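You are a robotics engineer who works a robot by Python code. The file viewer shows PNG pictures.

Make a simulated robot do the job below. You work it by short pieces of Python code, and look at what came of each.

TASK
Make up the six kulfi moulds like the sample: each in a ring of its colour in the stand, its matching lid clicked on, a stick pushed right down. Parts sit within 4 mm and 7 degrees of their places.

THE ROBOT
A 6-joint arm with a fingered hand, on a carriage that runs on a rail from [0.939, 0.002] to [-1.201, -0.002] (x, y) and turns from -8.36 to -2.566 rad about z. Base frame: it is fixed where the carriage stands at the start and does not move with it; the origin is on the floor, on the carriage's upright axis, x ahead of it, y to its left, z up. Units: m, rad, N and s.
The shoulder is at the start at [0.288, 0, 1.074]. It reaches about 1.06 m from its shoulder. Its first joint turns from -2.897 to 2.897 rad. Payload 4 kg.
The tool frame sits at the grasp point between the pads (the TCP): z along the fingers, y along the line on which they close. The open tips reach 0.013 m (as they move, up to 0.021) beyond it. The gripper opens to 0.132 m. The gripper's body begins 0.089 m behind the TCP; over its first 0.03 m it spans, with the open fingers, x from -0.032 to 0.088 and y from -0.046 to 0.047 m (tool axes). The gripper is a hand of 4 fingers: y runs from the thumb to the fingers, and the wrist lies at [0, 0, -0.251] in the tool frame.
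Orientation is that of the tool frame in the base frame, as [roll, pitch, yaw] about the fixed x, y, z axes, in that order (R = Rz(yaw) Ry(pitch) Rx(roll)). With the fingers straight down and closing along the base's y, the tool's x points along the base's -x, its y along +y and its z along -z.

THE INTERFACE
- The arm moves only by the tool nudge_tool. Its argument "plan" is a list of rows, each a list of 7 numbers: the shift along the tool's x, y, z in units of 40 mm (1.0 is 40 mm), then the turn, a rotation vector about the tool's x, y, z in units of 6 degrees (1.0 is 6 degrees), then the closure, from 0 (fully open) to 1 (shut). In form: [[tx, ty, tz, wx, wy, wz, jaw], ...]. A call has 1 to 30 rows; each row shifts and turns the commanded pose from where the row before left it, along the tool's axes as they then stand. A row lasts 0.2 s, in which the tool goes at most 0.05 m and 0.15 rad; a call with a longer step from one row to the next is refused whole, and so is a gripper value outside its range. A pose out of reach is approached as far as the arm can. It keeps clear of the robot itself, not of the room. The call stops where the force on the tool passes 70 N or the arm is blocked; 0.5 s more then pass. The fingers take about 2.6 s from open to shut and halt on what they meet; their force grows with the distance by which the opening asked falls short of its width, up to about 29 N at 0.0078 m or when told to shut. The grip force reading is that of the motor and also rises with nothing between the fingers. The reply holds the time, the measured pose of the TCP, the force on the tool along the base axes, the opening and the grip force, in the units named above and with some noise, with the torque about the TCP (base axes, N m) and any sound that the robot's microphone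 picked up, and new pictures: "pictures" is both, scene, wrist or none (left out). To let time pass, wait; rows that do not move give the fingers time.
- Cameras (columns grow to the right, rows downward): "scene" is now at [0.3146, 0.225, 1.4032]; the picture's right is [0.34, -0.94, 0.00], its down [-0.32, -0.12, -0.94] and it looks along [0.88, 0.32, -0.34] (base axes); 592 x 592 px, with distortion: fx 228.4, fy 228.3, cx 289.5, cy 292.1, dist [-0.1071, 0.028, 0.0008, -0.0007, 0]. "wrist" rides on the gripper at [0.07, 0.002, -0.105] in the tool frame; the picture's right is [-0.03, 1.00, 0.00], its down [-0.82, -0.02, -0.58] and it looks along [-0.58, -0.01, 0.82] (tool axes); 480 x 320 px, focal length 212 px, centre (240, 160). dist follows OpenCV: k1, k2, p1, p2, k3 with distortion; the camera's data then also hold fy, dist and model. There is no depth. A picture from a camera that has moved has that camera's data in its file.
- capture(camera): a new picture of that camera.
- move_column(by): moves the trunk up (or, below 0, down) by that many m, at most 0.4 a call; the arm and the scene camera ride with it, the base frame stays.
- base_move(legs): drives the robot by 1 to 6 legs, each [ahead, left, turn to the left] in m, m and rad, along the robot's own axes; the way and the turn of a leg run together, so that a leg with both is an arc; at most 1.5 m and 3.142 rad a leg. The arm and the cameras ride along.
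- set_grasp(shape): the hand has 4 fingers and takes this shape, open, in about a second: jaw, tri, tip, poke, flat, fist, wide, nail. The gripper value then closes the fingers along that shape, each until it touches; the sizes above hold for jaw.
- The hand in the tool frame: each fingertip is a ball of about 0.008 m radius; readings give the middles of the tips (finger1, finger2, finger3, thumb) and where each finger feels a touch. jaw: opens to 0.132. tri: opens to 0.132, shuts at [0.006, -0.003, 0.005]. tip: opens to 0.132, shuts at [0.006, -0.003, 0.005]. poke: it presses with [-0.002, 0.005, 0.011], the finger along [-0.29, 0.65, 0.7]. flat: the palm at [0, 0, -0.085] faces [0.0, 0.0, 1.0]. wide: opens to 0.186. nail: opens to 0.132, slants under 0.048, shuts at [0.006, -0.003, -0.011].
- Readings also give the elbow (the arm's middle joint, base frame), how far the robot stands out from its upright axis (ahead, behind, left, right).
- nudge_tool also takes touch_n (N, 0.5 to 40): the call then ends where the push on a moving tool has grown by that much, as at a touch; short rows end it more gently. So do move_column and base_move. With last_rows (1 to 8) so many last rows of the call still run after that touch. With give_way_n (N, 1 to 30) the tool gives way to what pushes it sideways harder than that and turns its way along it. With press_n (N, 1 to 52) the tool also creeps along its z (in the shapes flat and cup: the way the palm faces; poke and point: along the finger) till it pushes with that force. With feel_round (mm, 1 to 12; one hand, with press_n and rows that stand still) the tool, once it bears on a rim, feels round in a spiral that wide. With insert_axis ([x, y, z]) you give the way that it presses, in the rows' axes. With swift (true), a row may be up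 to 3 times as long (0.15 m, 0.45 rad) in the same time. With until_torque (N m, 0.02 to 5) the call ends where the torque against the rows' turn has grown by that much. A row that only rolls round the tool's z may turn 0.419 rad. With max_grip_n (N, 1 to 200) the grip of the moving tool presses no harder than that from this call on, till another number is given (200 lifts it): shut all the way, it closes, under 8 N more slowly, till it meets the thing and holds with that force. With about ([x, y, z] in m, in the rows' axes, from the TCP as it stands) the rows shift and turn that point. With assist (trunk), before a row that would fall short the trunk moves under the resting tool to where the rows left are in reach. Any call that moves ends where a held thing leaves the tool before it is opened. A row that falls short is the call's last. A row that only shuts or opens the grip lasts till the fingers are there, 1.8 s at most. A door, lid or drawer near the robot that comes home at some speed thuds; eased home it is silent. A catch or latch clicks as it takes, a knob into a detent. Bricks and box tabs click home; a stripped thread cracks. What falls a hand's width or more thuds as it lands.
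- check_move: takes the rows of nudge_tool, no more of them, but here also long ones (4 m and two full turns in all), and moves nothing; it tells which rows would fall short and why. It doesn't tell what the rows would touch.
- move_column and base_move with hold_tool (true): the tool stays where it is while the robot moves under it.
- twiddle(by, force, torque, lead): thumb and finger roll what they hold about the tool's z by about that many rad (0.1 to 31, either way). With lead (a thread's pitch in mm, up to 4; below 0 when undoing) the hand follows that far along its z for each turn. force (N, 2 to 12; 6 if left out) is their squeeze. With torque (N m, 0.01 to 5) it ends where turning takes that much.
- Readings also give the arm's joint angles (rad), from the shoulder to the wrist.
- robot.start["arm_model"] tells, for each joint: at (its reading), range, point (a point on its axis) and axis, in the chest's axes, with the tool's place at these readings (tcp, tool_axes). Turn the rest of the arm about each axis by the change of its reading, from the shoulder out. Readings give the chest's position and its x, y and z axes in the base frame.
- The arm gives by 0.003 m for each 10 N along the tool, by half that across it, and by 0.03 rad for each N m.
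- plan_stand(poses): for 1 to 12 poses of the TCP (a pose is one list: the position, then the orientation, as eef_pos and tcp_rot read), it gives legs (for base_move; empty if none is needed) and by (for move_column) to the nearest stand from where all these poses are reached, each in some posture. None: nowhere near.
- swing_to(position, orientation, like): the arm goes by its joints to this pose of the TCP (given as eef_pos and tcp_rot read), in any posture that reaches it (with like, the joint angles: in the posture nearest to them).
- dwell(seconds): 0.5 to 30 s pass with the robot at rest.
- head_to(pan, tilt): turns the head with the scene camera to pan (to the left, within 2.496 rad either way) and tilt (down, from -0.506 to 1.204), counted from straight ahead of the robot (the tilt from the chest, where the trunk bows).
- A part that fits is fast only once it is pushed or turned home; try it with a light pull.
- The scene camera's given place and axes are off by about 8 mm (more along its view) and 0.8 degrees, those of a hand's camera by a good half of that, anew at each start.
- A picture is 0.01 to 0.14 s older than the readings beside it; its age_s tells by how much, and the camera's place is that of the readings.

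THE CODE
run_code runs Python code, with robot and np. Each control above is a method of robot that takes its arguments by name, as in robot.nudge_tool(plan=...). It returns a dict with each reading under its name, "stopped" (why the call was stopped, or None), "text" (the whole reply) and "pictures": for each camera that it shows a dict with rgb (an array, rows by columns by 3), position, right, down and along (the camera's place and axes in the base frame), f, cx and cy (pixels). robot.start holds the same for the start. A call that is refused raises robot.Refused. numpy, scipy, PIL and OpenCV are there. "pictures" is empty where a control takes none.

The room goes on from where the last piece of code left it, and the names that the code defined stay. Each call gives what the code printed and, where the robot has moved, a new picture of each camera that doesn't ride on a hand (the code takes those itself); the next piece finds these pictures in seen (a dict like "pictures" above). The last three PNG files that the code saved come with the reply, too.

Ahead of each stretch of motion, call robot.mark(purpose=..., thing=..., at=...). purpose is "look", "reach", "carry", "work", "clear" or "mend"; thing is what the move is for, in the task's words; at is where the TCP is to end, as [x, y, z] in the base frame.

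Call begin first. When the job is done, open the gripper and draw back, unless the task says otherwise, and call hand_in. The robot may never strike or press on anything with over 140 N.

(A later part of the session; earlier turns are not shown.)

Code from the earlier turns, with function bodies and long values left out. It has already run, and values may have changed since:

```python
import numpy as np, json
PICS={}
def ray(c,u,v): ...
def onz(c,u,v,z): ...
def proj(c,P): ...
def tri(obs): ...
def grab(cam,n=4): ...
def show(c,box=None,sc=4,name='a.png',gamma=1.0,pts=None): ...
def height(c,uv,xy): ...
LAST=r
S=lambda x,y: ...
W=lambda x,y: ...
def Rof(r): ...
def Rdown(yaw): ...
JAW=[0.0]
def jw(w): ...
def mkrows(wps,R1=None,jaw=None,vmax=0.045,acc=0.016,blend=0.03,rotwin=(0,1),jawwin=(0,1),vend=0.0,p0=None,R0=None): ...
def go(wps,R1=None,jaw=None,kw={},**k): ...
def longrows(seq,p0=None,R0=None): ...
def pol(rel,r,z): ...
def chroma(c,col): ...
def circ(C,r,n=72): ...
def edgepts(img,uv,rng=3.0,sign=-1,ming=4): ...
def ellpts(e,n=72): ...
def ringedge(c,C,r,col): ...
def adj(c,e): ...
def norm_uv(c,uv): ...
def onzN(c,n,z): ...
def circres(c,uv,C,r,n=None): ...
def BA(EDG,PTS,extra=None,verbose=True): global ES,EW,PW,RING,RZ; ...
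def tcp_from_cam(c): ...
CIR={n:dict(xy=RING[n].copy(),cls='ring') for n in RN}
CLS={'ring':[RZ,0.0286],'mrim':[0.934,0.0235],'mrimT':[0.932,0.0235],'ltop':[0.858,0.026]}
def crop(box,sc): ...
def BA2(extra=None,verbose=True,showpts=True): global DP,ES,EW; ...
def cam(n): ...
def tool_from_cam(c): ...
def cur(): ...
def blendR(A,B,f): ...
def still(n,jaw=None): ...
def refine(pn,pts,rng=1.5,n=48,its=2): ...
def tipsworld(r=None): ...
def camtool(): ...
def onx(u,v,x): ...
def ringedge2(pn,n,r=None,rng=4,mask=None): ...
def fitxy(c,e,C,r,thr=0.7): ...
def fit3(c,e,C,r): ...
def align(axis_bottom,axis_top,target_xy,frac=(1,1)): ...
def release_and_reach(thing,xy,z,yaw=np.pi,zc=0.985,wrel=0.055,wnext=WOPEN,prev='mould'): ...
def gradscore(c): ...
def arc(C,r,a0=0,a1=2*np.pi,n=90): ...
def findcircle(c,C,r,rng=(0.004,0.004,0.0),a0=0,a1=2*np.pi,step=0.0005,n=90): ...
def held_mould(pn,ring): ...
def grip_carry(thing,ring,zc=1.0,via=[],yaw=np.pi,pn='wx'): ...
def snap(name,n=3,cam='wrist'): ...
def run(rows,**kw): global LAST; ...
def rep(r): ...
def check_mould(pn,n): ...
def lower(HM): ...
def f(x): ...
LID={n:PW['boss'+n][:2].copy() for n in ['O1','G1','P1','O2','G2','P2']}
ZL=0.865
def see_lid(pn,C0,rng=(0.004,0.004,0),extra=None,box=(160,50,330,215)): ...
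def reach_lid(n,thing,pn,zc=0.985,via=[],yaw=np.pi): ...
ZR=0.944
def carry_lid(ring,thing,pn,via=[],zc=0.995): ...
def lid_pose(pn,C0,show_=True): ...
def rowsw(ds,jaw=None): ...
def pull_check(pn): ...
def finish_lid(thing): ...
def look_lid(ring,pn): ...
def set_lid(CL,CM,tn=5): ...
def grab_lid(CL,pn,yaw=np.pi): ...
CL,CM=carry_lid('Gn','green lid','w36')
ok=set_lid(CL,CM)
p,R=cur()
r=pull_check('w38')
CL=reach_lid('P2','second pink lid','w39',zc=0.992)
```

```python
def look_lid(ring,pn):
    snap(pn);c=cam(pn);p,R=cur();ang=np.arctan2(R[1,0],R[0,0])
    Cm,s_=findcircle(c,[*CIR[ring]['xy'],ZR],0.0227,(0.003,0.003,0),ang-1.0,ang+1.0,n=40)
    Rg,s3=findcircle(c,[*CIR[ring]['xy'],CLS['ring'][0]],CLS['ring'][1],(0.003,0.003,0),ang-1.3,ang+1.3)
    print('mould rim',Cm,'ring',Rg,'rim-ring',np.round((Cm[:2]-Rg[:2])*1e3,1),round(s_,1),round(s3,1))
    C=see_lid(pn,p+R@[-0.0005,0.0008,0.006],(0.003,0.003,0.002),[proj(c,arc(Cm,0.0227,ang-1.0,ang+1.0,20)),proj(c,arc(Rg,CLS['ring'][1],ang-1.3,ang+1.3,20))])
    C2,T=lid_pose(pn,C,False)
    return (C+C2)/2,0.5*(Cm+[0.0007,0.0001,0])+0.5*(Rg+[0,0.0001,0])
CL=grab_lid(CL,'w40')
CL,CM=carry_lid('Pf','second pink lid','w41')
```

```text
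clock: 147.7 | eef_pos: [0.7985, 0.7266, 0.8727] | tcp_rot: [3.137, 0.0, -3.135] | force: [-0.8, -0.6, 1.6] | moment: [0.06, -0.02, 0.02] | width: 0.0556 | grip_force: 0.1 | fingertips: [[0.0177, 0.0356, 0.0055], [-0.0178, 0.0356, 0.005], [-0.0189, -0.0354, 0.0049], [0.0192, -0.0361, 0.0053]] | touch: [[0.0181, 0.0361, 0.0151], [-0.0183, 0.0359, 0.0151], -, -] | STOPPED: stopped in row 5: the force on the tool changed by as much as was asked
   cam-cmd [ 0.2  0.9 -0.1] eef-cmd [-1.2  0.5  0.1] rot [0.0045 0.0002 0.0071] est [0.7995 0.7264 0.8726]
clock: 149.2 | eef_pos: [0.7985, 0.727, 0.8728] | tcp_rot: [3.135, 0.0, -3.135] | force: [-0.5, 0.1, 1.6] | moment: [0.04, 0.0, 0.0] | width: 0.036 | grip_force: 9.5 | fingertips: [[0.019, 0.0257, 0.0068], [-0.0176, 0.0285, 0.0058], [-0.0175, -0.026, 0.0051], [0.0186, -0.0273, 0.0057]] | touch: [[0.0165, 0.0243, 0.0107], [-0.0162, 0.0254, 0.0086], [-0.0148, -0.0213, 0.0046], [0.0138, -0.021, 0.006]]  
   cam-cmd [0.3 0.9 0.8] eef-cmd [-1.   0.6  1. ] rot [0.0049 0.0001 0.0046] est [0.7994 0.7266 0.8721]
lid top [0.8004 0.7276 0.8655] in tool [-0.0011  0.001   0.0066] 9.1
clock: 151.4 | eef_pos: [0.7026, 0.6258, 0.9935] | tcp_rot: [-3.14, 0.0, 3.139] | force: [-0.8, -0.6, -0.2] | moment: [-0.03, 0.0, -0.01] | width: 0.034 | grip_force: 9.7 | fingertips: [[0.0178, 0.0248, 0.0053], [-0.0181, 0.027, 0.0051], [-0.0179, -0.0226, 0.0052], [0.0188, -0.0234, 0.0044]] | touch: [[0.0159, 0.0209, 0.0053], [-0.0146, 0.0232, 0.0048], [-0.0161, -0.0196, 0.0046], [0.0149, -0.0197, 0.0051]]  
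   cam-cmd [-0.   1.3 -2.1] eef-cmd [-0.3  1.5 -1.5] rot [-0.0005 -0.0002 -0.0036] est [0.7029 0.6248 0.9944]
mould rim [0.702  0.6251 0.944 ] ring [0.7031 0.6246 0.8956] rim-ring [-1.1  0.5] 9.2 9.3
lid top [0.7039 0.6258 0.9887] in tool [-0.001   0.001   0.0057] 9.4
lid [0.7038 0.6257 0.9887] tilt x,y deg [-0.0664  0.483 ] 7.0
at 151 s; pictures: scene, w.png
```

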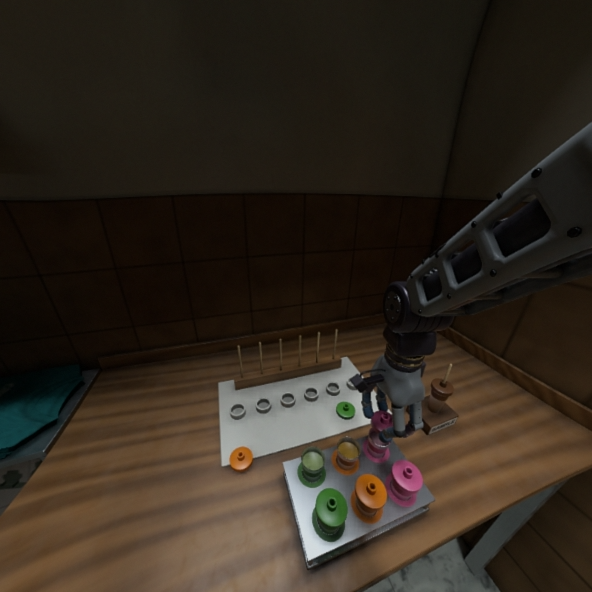

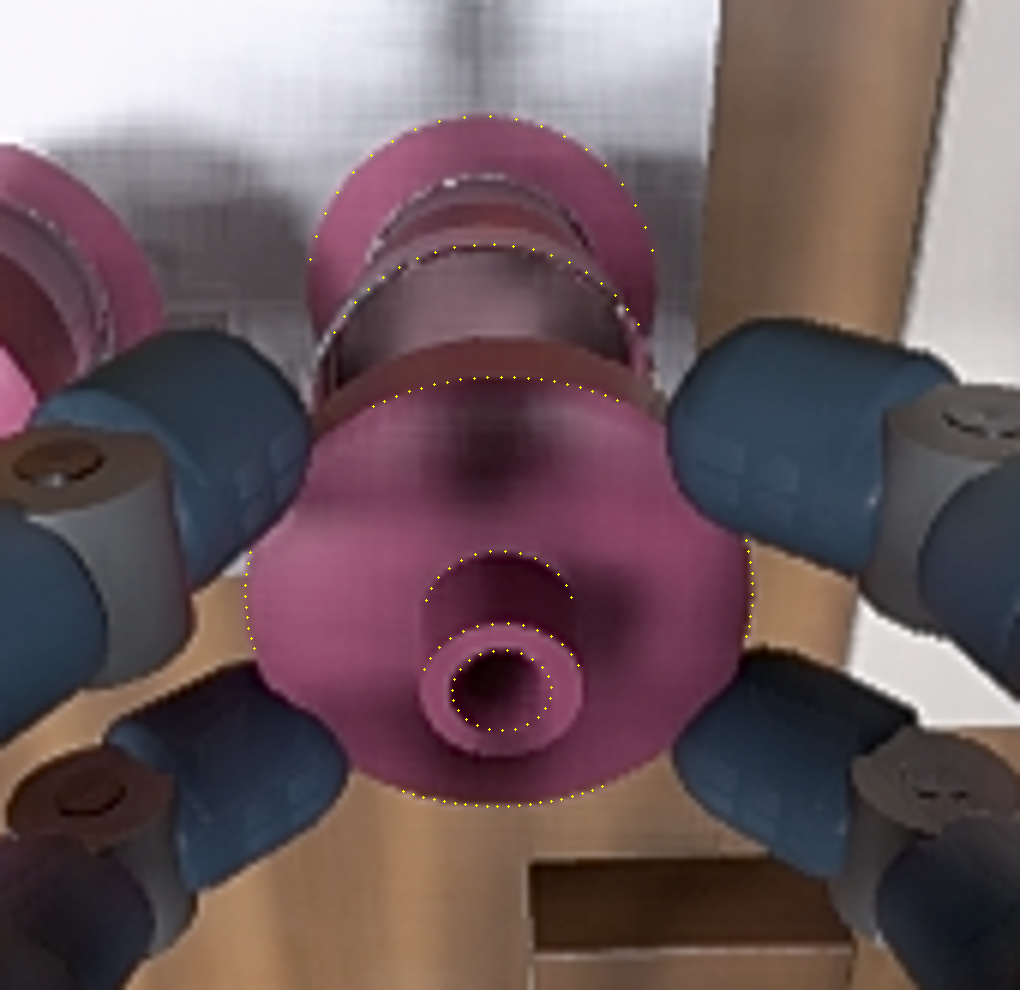

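```python
def press_and_check(ring,thing,pn):
    robot.mark(purpose='work',thing=thing,at=[*CM[:2],0.951])
    ok=set_lid(CL,CM);print(ok)
    snap(pn);p,R=cur();C,T=lid_pose(pn,p+R@[-0.0005,0.0005,0.005])
    print('ring',findcircle(cam(pn),[*CIR[ring]['xy'],CLS['ring'][0]],CLS['ring'][1],(0.003,0.003,0),np.pi-1.2,np.pi+1.2))
    assert ok
    r=pull_check(pn+'b');assert r['mean force'][2]<-0.35
    finish_lid(thing)
press_and_check('Pf','second pink lid','w42')
xy=LID['O1']+[0.002,0.0005];robot.mark(purpose='reach',thing='second orange lid',at=[*xy,0.87]);p,R=cur()
rows=mkrows([[p[0],p[1],0.99],[0.51,0.695,0.985],[*xy,0.925],[*xy,0.878]],Rdown(np.pi),jw(0.064),blend=[0.025,0.04,0.03],acc=0.013,jawwin=(0.2,0.6))
t=robot.check_move(plan=rows)['text'].split('\n')[0];print(t)
assert t.startswith('every')
run(rows);snap('w43');CL=see_lid('w43',[*xy,ZL],(0.005,0.005,0.002));lid_pose('w43',CL,False)
```

```text
clock: 155.1 | eef_pos: [0.7015, 0.6248, 0.951] | tcp_rot: [-3.14, -0.002, 3.139] | force: [0.5, -0.3, 2.1] | moment: [0.02, 0.0, -0.01] | width: 0.0347 | grip_force: 10.6 | fingertips: [[0.0178, 0.0248, 0.0053], [-0.0181, 0.027, 0.0051], [-0.018, -0.0227, 0.0043], [0.0188, -0.0234, 0.0044]] | touch: [[0.0159, 0.0212, 0.0048], [-0.015, 0.0228, 0.0041], [-0.0161, -0.0197, 0.0042], [0.0154, -0.0196, 0.0051]] | heard: snap | STOPPED: stopped in row 16: the force on the tool changed by as much as was asked
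   cam-cmd [ 0.1 -0.2 -0.4] eef-cmd [-0.5  0.8  0.4] rot [-0.0019  0.0017 -0.0028] est [0.702  0.6241 0.9506]
lid top z 0.9449417370082067
True
lid [0.7026 0.6253 0.946 ] tilt x,y deg [0.1282 1.0979] 6.84
ring (array([0.7029, 0.6258, 0.8956]), np.float64(9.119168906172813))
clock: 156.8 | eef_pos: [0.7018, 0.6232, 0.9528] | tcp_rot: [-3.138, -0.002, 3.139] | force: [0.1, -0.7, -0.6] | mean force: [-0.27, 0.16, -1.02] | moment: [-0.01, 0.01, 0.0] | width: 0.0344 | grip_force: 10.2 | fingertips: [[0.0178, 0.0248, 0.0053], [-0.0181, 0.027, 0.0051], [-0.018, -0.0227, 0.0043], [0.0188, -0.0234, 0.0044]] | touch: [[0.0152, 0.0209, 0.0048], [-0.0151, 0.0229, 0.005], [-0.0159, -0.0197, 0.0042], [0.0147, -0.0202, 0.0055]]  
   cam-cmd [-0.2 -0.2 -1.1] eef-cmd [-0.2 -0.9 -1.8] rot [-0.002   0.0012 -0.0022] est [0.7019 0.6239 0.9541]
clock: 157.7 | eef_pos: [0.7009, 0.6239, 0.9509] | tcp_rot: [-3.138, -0.002, 3.139] | force: [0.7, -0.8, 1.8] | moment: [0.0, 0.0, -0.02] | width: 0.0348 | grip_force: 10.1 | fingertips: [[0.0178, 0.0248, 0.0053], [-0.0181, 0.027, 0.0051], [-0.018, -0.0227, 0.0043], [0.0188, -0.0234, 0.0044]] | touch: [[0.0159, 0.0215, 0.0049], [-0.0153, 0.0238, 0.0044], [-0.0165, -0.0201, 0.0038], [0.0155, -0.0202, 0.005]]  
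   cam-cmd [-0.3  0.1  0.2] eef-cmd [-1. -0.  1.] rot [-0.0008  0.001  -0.0012] est [0.7017 0.6239 0.9501]
clock: 159.1 | eef_pos: [0.7013, 0.6246, 0.9513] | tcp_rot: [-3.138, -0.002, 3.139] | force: [0.0, -1.0, -0.1] | mean force: [0.01, -0.26, 1.2] | moment: [0.01, 0.03, -0.01] | width: 0.0541 | grip_force: 0.0 | fingertips: [[0.0185, 0.035, 0.0053], [-0.0175, 0.0352, 0.0053], [-0.0181, -0.0352, 0.0053], [0.0182, -0.035, 0.0045]]  
   cam-cmd [ 0.4 -0.3 -0.2] eef-cmd [-0.4  0.7  1.2] rot [-0.0013  0.0006 -0.001 ] est [0.7017 0.624  0.9501]
every row is in reach
clock: 162.1 | eef_pos: [0.4212, 0.7092, 0.8775] | tcp_rot: [3.141, 0.001, -3.139] | force: [0.1, -0.2, 0.2] | moment: [-0.05, -0.01, 0.04] | width: 0.0634 | grip_force: 0.0 | fingertips: [[0.0179, 0.0399, 0.0058], [-0.0181, 0.0387, 0.0047], [-0.0178, -0.0392, 0.0051], [0.0176, -0.0406, 0.0054]]  
   cam-cmd [-0.3  1.3 -0.2] eef-cmd [-0.5  0.3 -0.5] rot [ 0.0015 -0.0012  0.0024] est [0.4216 0.7091 0.8779]
lid top [0.4207 0.7098 0.8664] in tool [0.0009 0.0007 0.0115] 8.9
lid [0.4206 0.7098 0.8665] tilt x,y deg [-0.8363  0.5908] 6.93
at 162 s; pictures: scene, b.png, w.png
```

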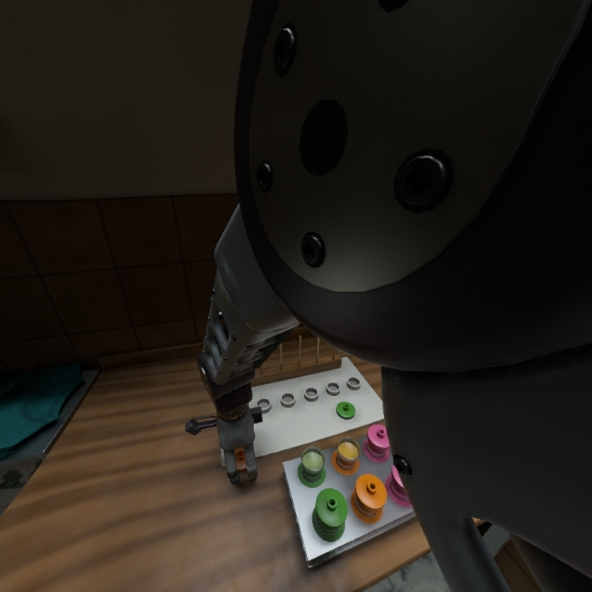

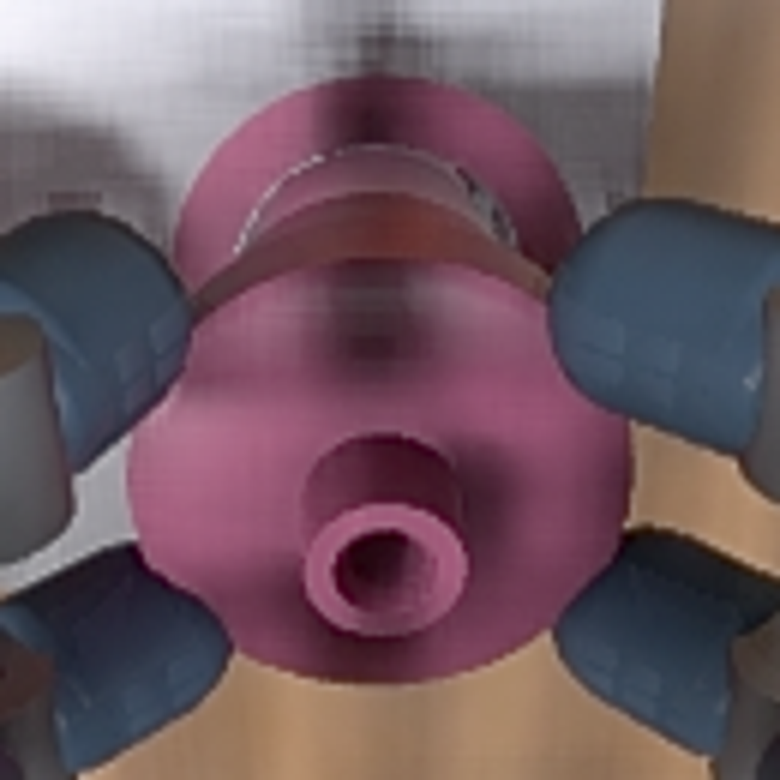

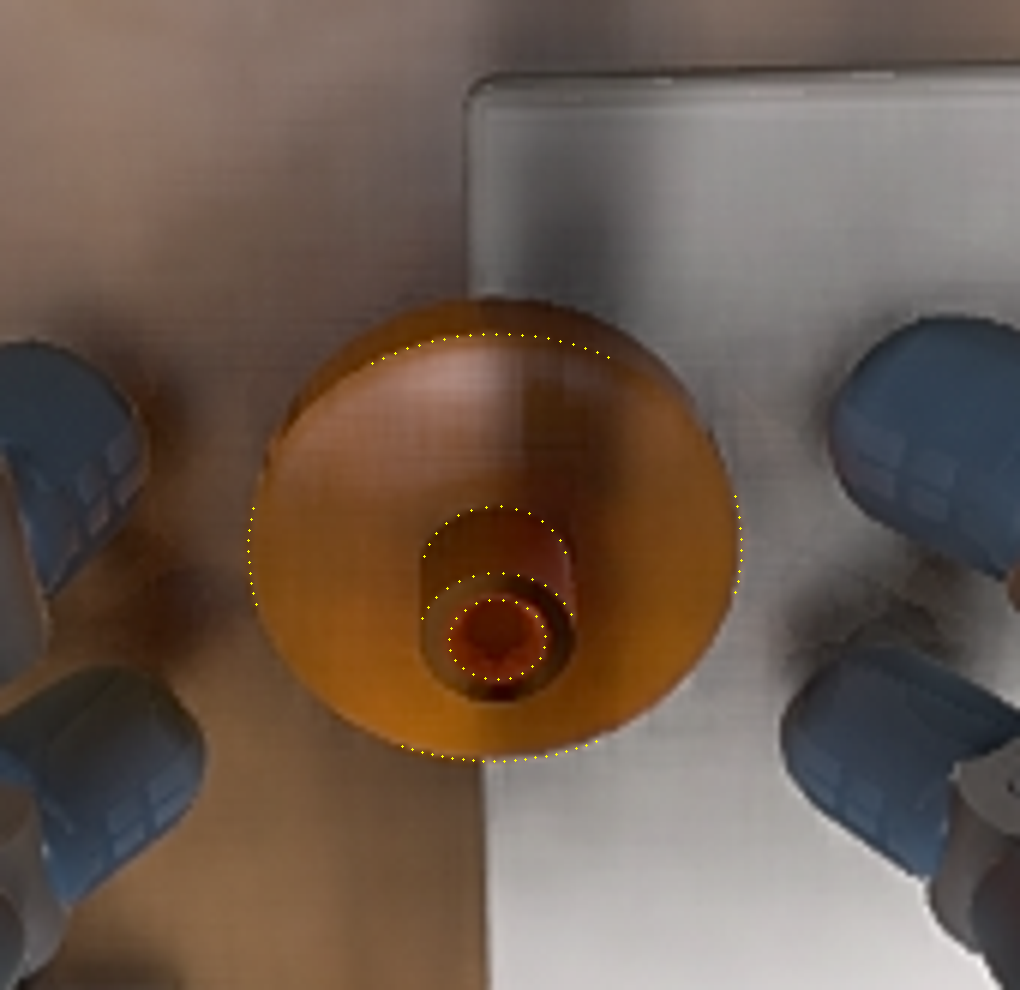

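```python
CL=grab_lid(CL+[0,0.001,0],'w44');lid_pose('w44',CL,False)
xy=CIR['Of']['xy'];robot.mark(purpose='carry',thing='second orange lid',at=[*xy,0.951]);p,R=cur()
rows=mkrows([[p[0],p[1],0.925],[0.50,0.70,0.99],[*xy,0.995]],Rdown(np.pi),blend=[0.03,0.04],acc=0.013)
t=robot.check_move(plan=rows)['text'].split('\n')[0];print(t)
assert t.startswith('every')
run(rows);CL,CM=look_lid('Of','w45')
```

```text
clock: 163.4 | eef_pos: [0.4201, 0.7104, 0.8722] | tcp_rot: [3.141, 0.001, -3.141] | force: [0.3, -0.1, -0.1] | moment: [0.0, 0.01, 0.01] | width: 0.0562 | grip_force: 0.1 | fingertips: [[0.0178, 0.0355, 0.0045], [-0.0182, 0.0355, 0.0053], [-0.0179, -0.0362, 0.0046], [0.0185, -0.0358, 0.0049]] | touch: [[0.0191, 0.0357, 0.0148], -, -, -] | STOPPED: stopped in row 4: the force on the tool changed by as much as was asked
   cam-cmd [ 0.5  0.3 -0.1] eef-cmd [ 0.1 -0.1  0.1] rot [ 0.0016 -0.0015  0.0012] est [0.4201 0.7106 0.8721]
clock: 164.9 | eef_pos: [0.4201, 0.7105, 0.872] | tcp_rot: [3.14, 0.001, -3.141] | force: [1.2, 0.5, 1.0] | moment: [0.06, -0.01, 0.0] | width: 0.0351 | grip_force: 9.9 | fingertips: [[0.0179, 0.0281, 0.0055], [-0.0173, 0.0275, 0.0047], [-0.0178, -0.0258, 0.0058], [0.0187, -0.025, 0.0044]] | touch: [[0.0176, 0.0229, 0.007], [-0.016, 0.0232, 0.0083], [-0.0168, -0.0201, 0.0059], [0.0148, -0.0202, 0.0041]]  
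   cam-cmd [0.4 0.3 0.5] eef-cmd [-0.  -0.1  0.7] rot [ 0.0024 -0.001   0.0007] est [0.4202 0.7106 0.8715]
lid top [0.4204 0.712  0.8656] in tool [-0.0002  0.0014  0.0058] 8.9
lid [0.4202 0.7119 0.8656] tilt x,y deg [-1.6031  1.2023] 7.03
every row is in reach
clock: 167.6 | eef_pos: [0.6269, 0.625, 0.9949] | tcp_rot: [3.141, 0.001, -3.141] | force: [-0.1, -0.7, -0.2] | moment: [0.02, -0.03, 0.01] | width: 0.0355 | grip_force: 10.0 | fingertips: [[0.018, 0.0264, 0.0058], [-0.0182, 0.0259, 0.0048], [-0.0177, -0.0244, 0.0049], [0.0191, -0.0234, 0.0048]] | touch: [[0.016, 0.0223, 0.0051], [-0.0154, 0.0222, 0.0044], [-0.0162, -0.0199, 0.0053], [0.0159, -0.0188, 0.004]]  
   cam-cmd [ 1.2 -0.6  0.7] eef-cmd [-0.6  0.6 -0.1] rot [ 0.0011 -0.0005  0.0013] est [0.6276 0.6244 0.9951]
mould rim [0.6279 0.6245 0.944 ] ring [0.6277 0.6252 0.8956] rim-ring [ 0.2 -0.7] 10.1 11.0
lid top [0.6277 0.6257 0.9901] in tool [-0.0001  0.0013  0.005 ] 10.3
lid [0.6275 0.6258 0.9902] tilt x,y deg [0.5686 1.1776] 7.28
at 168 s; pictures: scene, w.png
```

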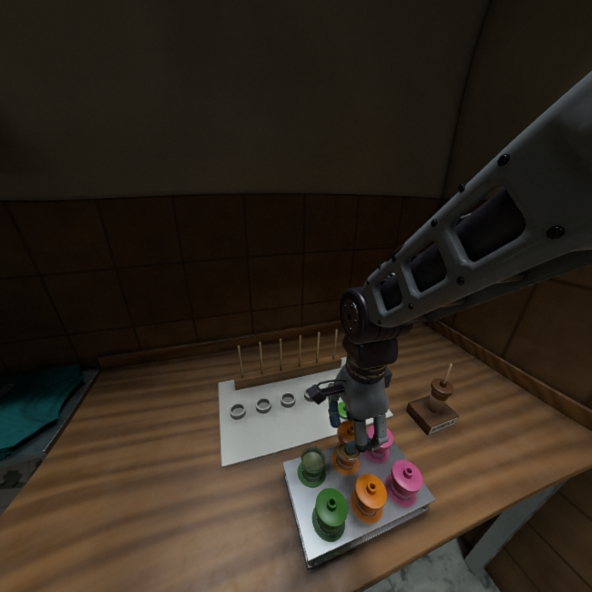

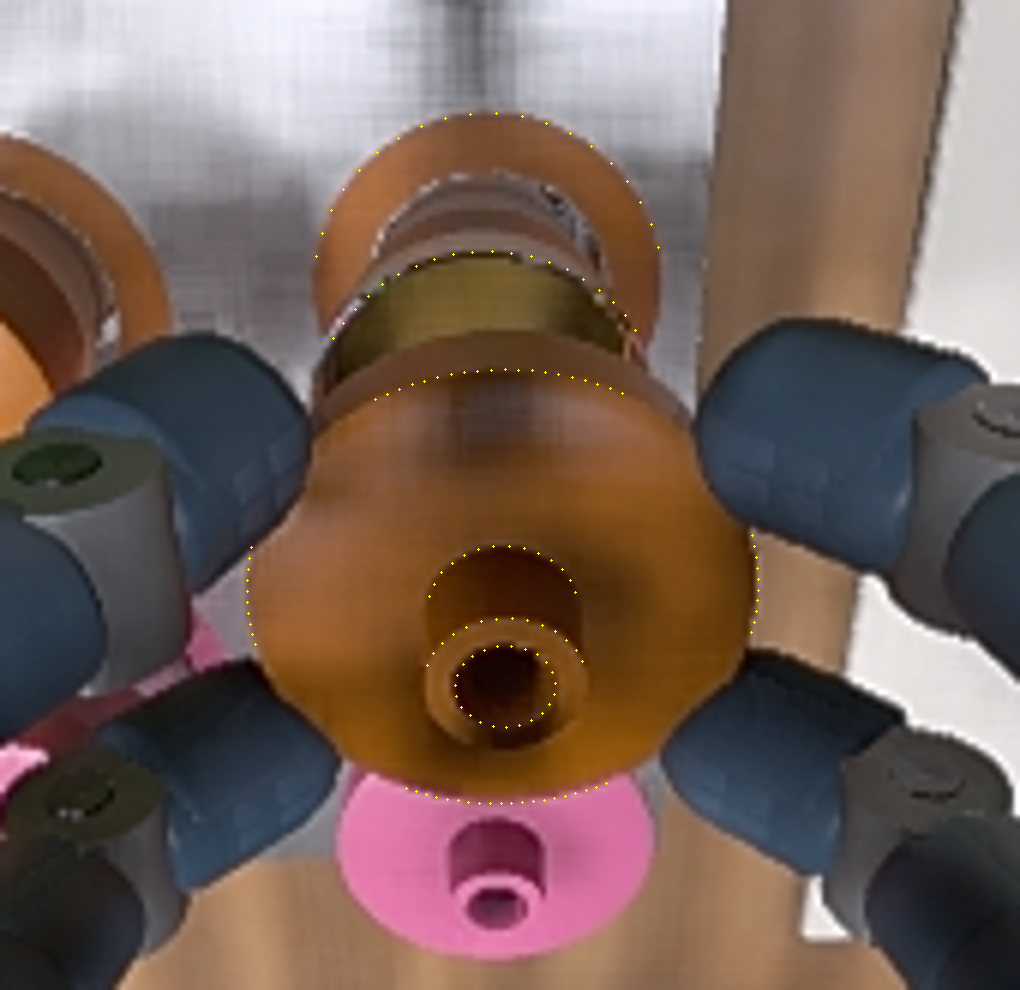

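```python
CM[:2]=[0.6284,0.6247]
press_and_check('Of','second orange lid','w46')
CL=reach_lid('G2','second green lid','w47',zc=0.99)
```

```text
clock: 170.7 | eef_pos: [0.6269, 0.623, 0.9573] | tcp_rot: [-3.14, 0.003, -3.141] | force: [0.1, 0.3, 1.9] | moment: [-0.01, -0.04, 0.01] | width: 0.0354 | grip_force: 10.1 | fingertips: [[0.018, 0.0264, 0.0058], [-0.0182, 0.0259, 0.0048], [-0.0177, -0.0244, 0.0049], [0.0191, -0.0234, 0.0048]] | touch: [[0.0155, 0.0224, 0.0057], [-0.0151, 0.0218, 0.0054], [-0.0163, -0.0193, 0.0052], [0.0163, -0.0194, 0.005]] | STOPPED: stopped in row 13: the force on the tool changed by as much as was asked
   cam-cmd [ 0.6 -0.2 -0.4] eef-cmd [-1.6 -0.4  0.4] rot [-0.001  -0.0029  0.0008] est [0.6283 0.6233 0.9569]
lid top z 0.9519369412120704
False
lid [0.6281 0.6247 0.9527] tilt x,y deg [-0.3831 -0.7823] 6.73
ring (array([0.6277, 0.6255, 0.8956]), np.float64(10.736051319597157))
Traceback (most recent call last):
  File "code58", line 3, in <module>
    press_and_check('Of','second orange lid','w46')
    ~~~~~~~~~~~~~~~^^^^^^^^^^^^^^^^^^^^^^^^^^^^^^^^
  File "code56", line 7, in press_and_check
    assert ok
           ^^
AssertionError
at 171 s; pictures: scene, w.png
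```

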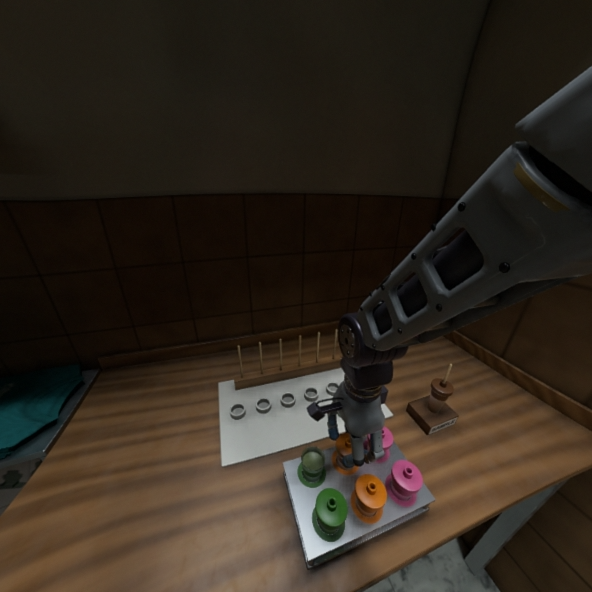

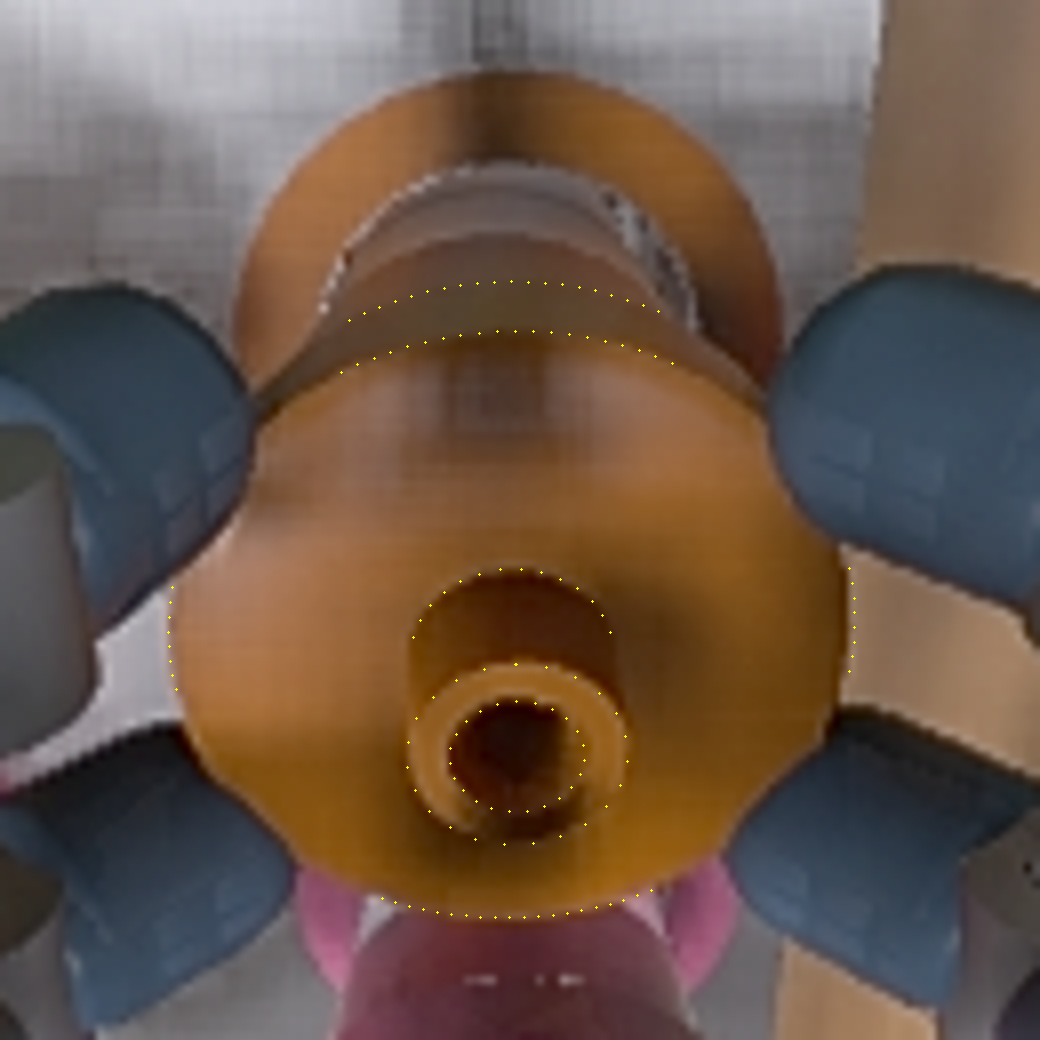

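```python
def ease(dx,dy,ring,pn):
    r=run(rowsw([[dx*0.3,dy*0.3,0.001],[dx*0.7,dy*0.7,0]]+[[0,0,-0.0015]]*8),touch_n=5)
    snap(pn);p,R=cur();C,T=lid_pose(pn,p+R@[-0.0005,0.0005,0.005])
    print('ring',findcircle(cam(pn),[*CIR[ring]['xy'],CLS['ring'][0]],CLS['ring'][1],(0.003,0.003,0),np.pi-1.2,np.pi+1.2))
    return 'snap' in r['text']
ok=ease(0.001,-0.0005,'Of','w47');print(ok)
```

```text
clock: 172.5 | eef_pos: [0.6287, 0.6221, 0.9574] | tcp_rot: [-3.14, 0.003, -3.141] | force: [0.2, -0.3, 2.5] | moment: [-0.04, -0.05, 0.02] | width: 0.0356 | grip_force: 9.9 | fingertips: [[0.018, 0.0264, 0.0058], [-0.0182, 0.0259, 0.0048], [-0.0177, -0.0244, 0.0049], [0.0179, -0.0242, 0.0046]] | touch: [[0.0159, 0.0219, 0.005], [-0.015, 0.0219, 0.005], [-0.0156, -0.0199, 0.0049], [0.0154, -0.0199, 0.0056]] | STOPPED: stopped in row 6: the force on the tool changed by as much as was asked
   cam-cmd [ 1.3 -1.1 -0.6] eef-cmd [-0.6 -0.7  0.6] rot [-0.0008 -0.002   0.0006] est [0.6295 0.6224 0.9568]
lid [0.6294 0.6238 0.9526] tilt x,y deg [-0.9185 -1.396 ] 6.72
ring (array([0.6278, 0.6252, 0.8956]), np.float64(10.833049521826666))
False
at 172 s; pictures: scene, w.png
```

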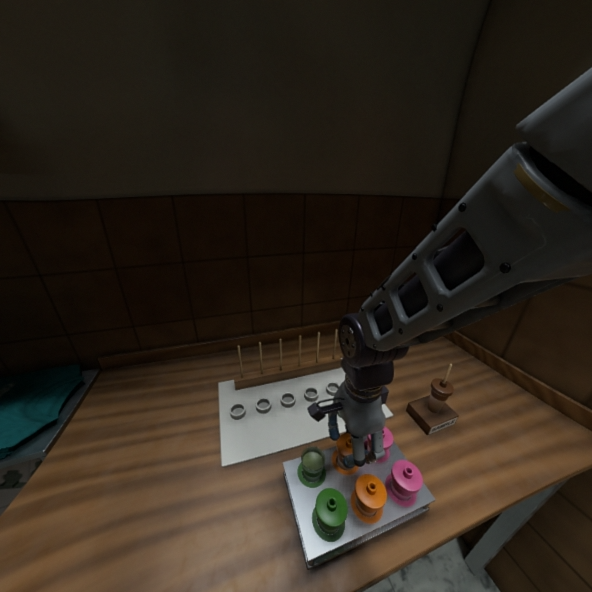

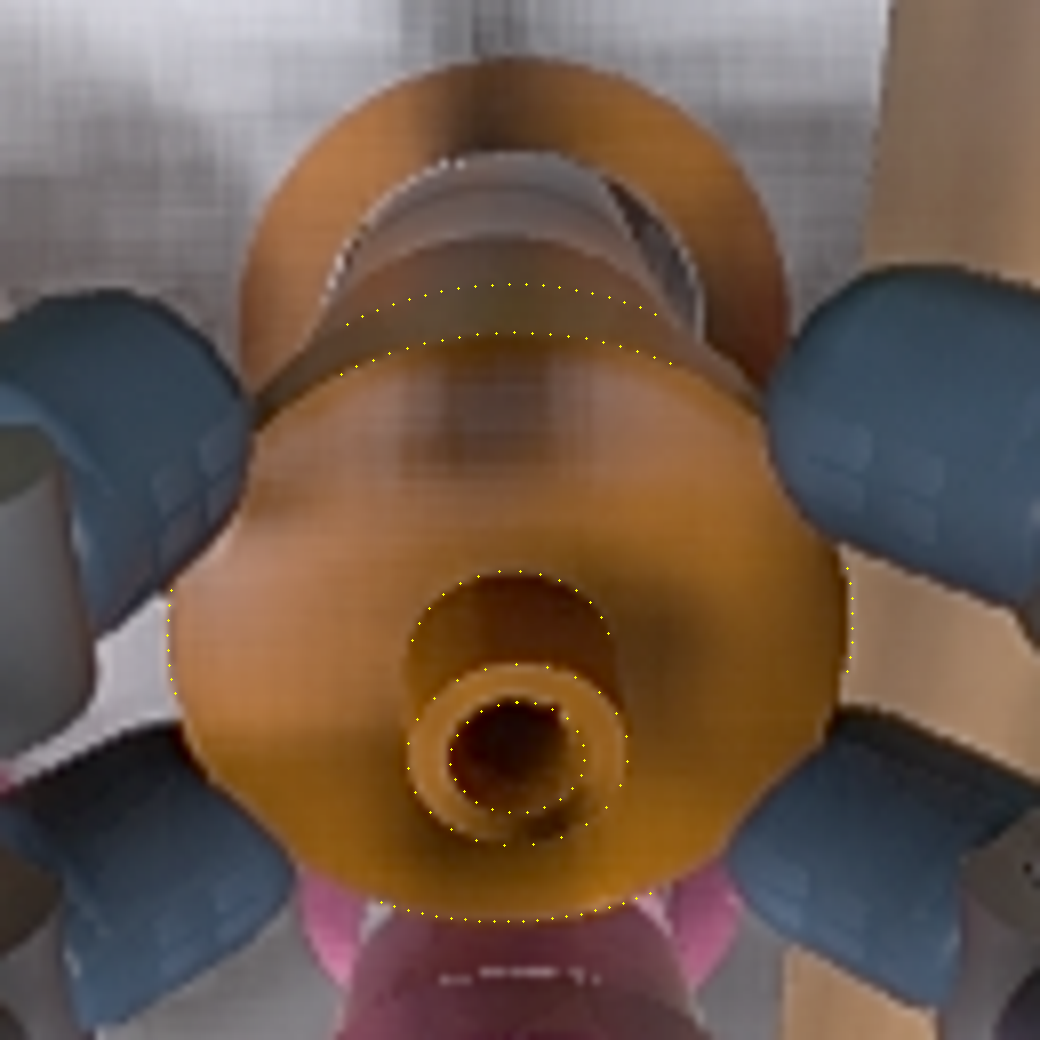

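```python
pts=[]
for pn,n in [('w21','Of'),('w21','Pf'),('w21','Gf')]:
    c=cam(pn);Cx,s_=findcircle(c,[*CIR[n]['xy'],0.944],0.0229,(0.003,0.003,0),step=0.0005);print(pn,n,np.round((Cx[:2]-CIR[n]['xy'])*1e3,1),round(s_,1));pts.append(proj(c,arc([*CIR[n]['xy'],0.944],0.0229,n=40)))
show(PICS['w21'],(190,80,300,320),5,'a.png',0.8,np.vstack(pts))
c=cam('w42');show(PICS['w42'],(100,0,380,130),5,'b.png',0.8,np.vstack([proj(c,arc([*CIR[n]['xy'],z],r,n=120)) for n in ['Of','On'] for z,r in [(0.944,0.0229),(0.8956,0.0284)]]))
c=cam('w32');show(PICS['w32'],(280,0,480,170),6,'w.png',0.8,np.vstack([proj(c,arc([*CIR[n]['xy'],z],r,n=120)) for n in ['Of','Gf'] for z,r in [(0.944,0.0229),(0.8956,0.0284)]]))
```

```text
w21 Of [ 2.6 -0.4] 9.2
w21 Pf [1.9 1.3] 10.6
w21 Gf [1.1 1.9] 9.3
at 172 s; pictures: a.png, b.png, w.png
```

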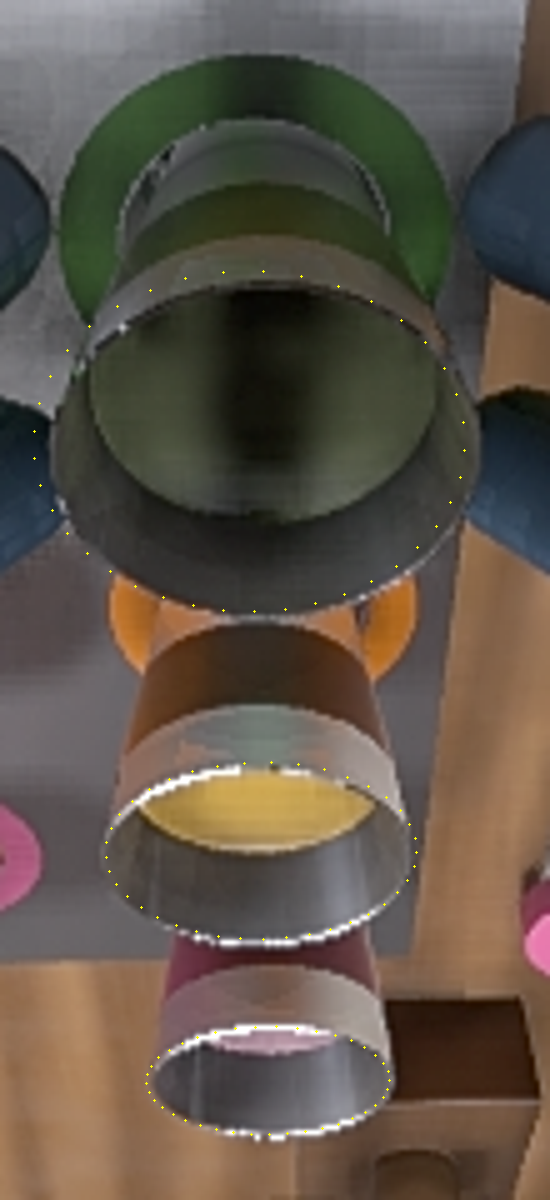

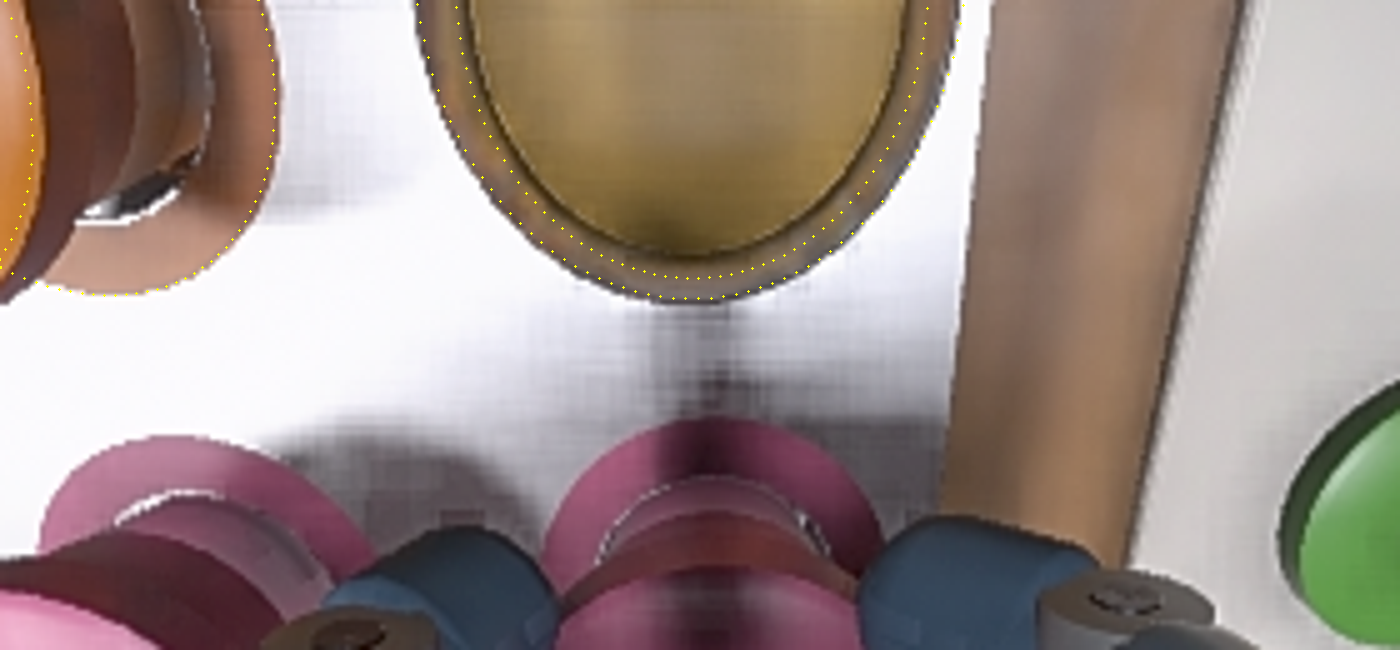

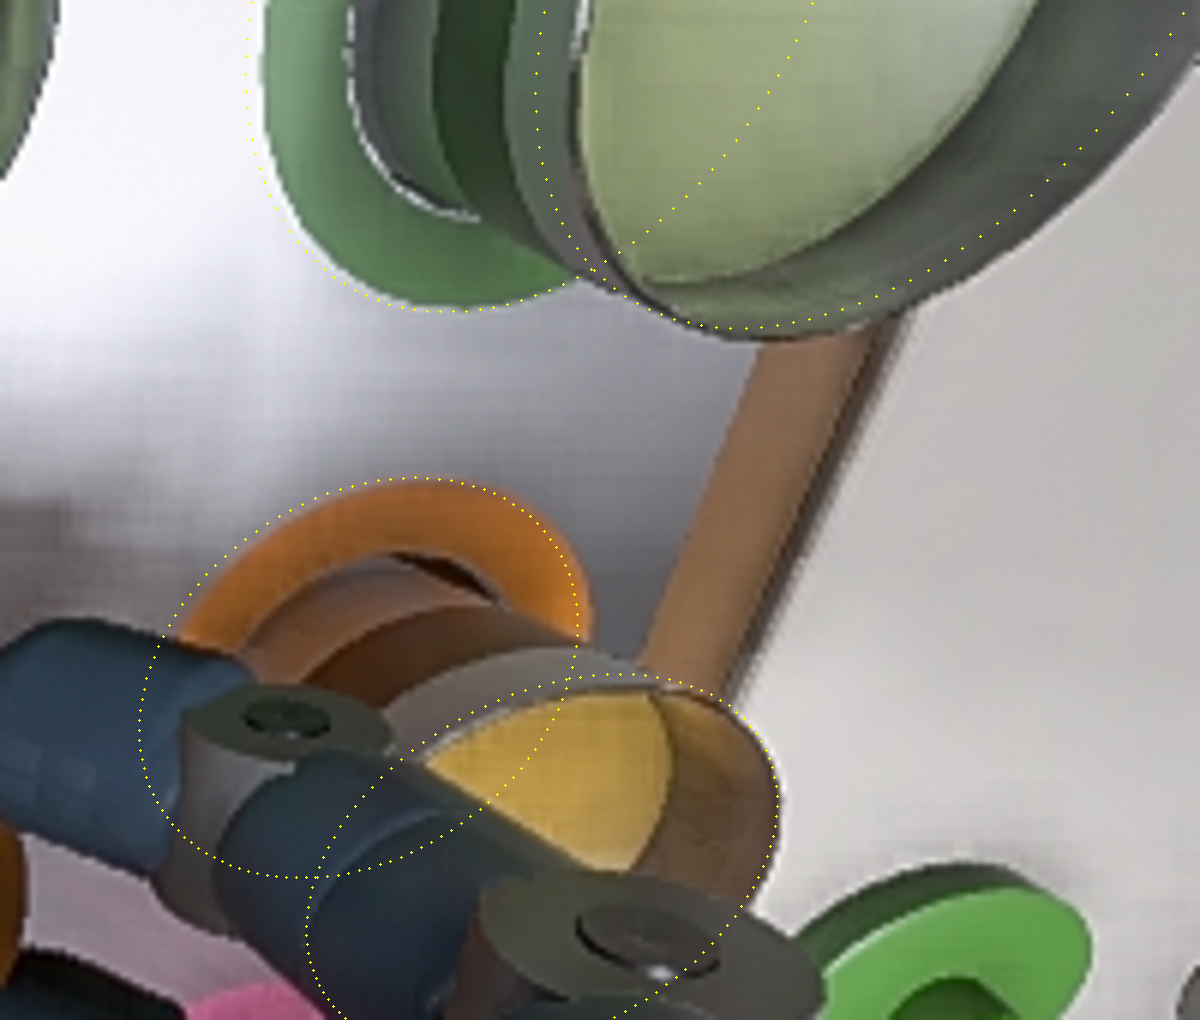

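```python
robot.mark(purpose='mend',thing='second orange lid',at=[0.629,0.623,0.951])
p,R=cur();go([[p[0],p[1],0.978]],None,vmax=0.01,acc=0.008)
CL,CM=look_lid('Of','w48')
```

```text
clock: 173.8 | eef_pos: [0.6288, 0.6234, 0.9769] | tcp_rot: [3.141, 0.001, -3.141] | force: [-0.8, 0.5, -0.2] | moment: [0.03, -0.02, 0.02] | width: 0.0355 | grip_force: 10.4 | fingertips: [[0.018, 0.0264, 0.0058], [-0.0182, 0.0259, 0.0048], [-0.0177, -0.0244, 0.0049], [0.0179, -0.0242, 0.0046]] | touch: [[0.0159, 0.0219, 0.0051], [-0.0146, 0.0209, 0.005], [-0.016, -0.0197, 0.0051], [0.0153, -0.0205, 0.0045]]  
   cam-cmd [ 0.8 -0.1 -2.4] eef-cmd [-0.7  1.  -1.1] rot [ 0.0005  0.0006 -0.0005] est [0.6295 0.6226 0.9774]
mould rim [0.6287 0.6245 0.944 ] ring [0.6278 0.6253 0.8956] rim-ring [ 0.9 -0.8] 11.5 11.0
lid top [0.6298 0.6239 0.9725] in tool [-0.0003  0.0013  0.0049] 10.2
lid [0.6293 0.6237 0.973 ] tilt x,y deg [-0.4241  0.1966] 7.46
at 174 s; pictures: scene, w.png
```

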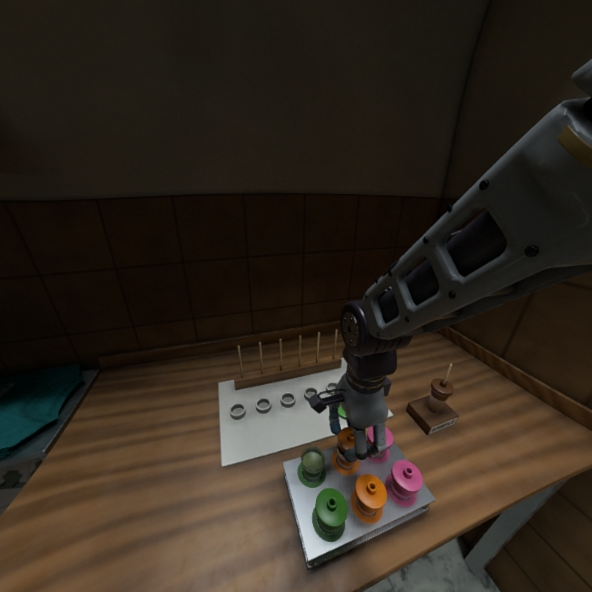

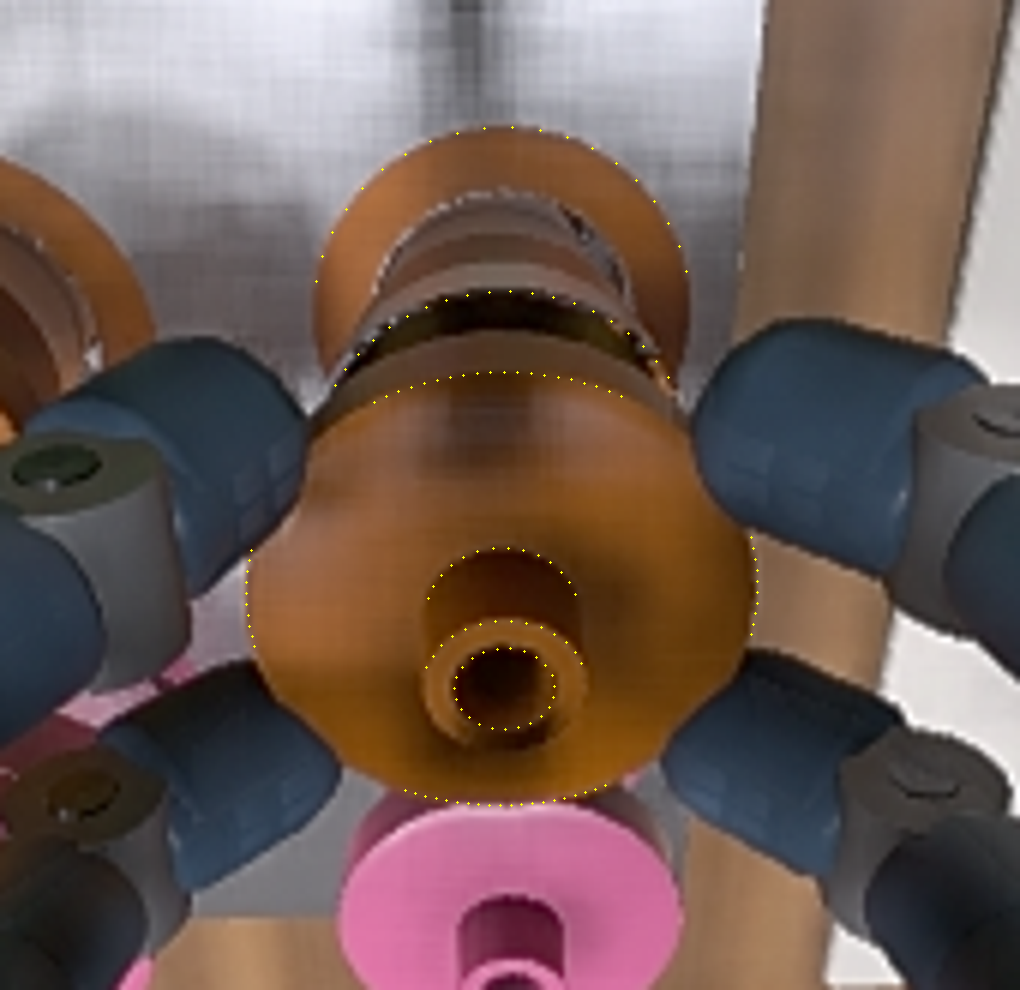

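```python
p,R=cur();robot.mark(purpose='work',thing='second orange lid',at=[0.6298,0.623,0.951])
rows=rowsw([[0.0002,0.0003,-0.003],[0,0.0001,-0.005],[0,0,-0.005],[0,0,-0.003]]+[[0,0,-0.002]]*9)
r=run(rows,touch_n=5);ok='snap' in r['text'];print(ok)
snap('w49');p,R=cur();C,T=lid_pose('w49',p+R@[-0.0005,0.0005,0.005])
print('ring',findcircle(cam('w49'),[*CIR['Of']['xy'],CLS['ring'][0]],CLS['ring'][1],(0.003,0.003,0),np.pi-1.2,np.pi+1.2))
```

```text
clock: 176.0 | eef_pos: [0.6298, 0.6228, 0.9579] | tcp_rot: [3.141, -0.001, -3.141] | force: [-0.5, -0.2, 2.0] | moment: [0.03, 0.06, -0.01] | width: 0.0361 | grip_force: 10.6 | fingertips: [[0.0175, 0.0259, 0.0035], [-0.0182, 0.0259, 0.0048], [-0.0177, -0.0244, 0.0049], [0.0179, -0.0242, 0.0046]] | touch: [[0.016, 0.0221, 0.0042], [-0.015, 0.0214, 0.0049], [-0.0163, -0.0201, 0.0056], [0.0156, -0.0202, 0.0052]] | STOPPED: stopped in row 9: the force on the tool changed by as much as was asked
   cam-cmd [ 0.7 -0.5 -0.2] eef-cmd [ 0.1 -0.2  0.2] rot [ 0.0013  0.0024 -0.    ] est [0.6298 0.6229 0.9577]
False
lid [0.6298 0.6239 0.9538] tilt x,y deg [0.1868 1.2054] 7.36
ring (array([0.6283, 0.625 , 0.8956]), np.float64(10.877952349227767))
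at 176 s; pictures: scene, w.png
```

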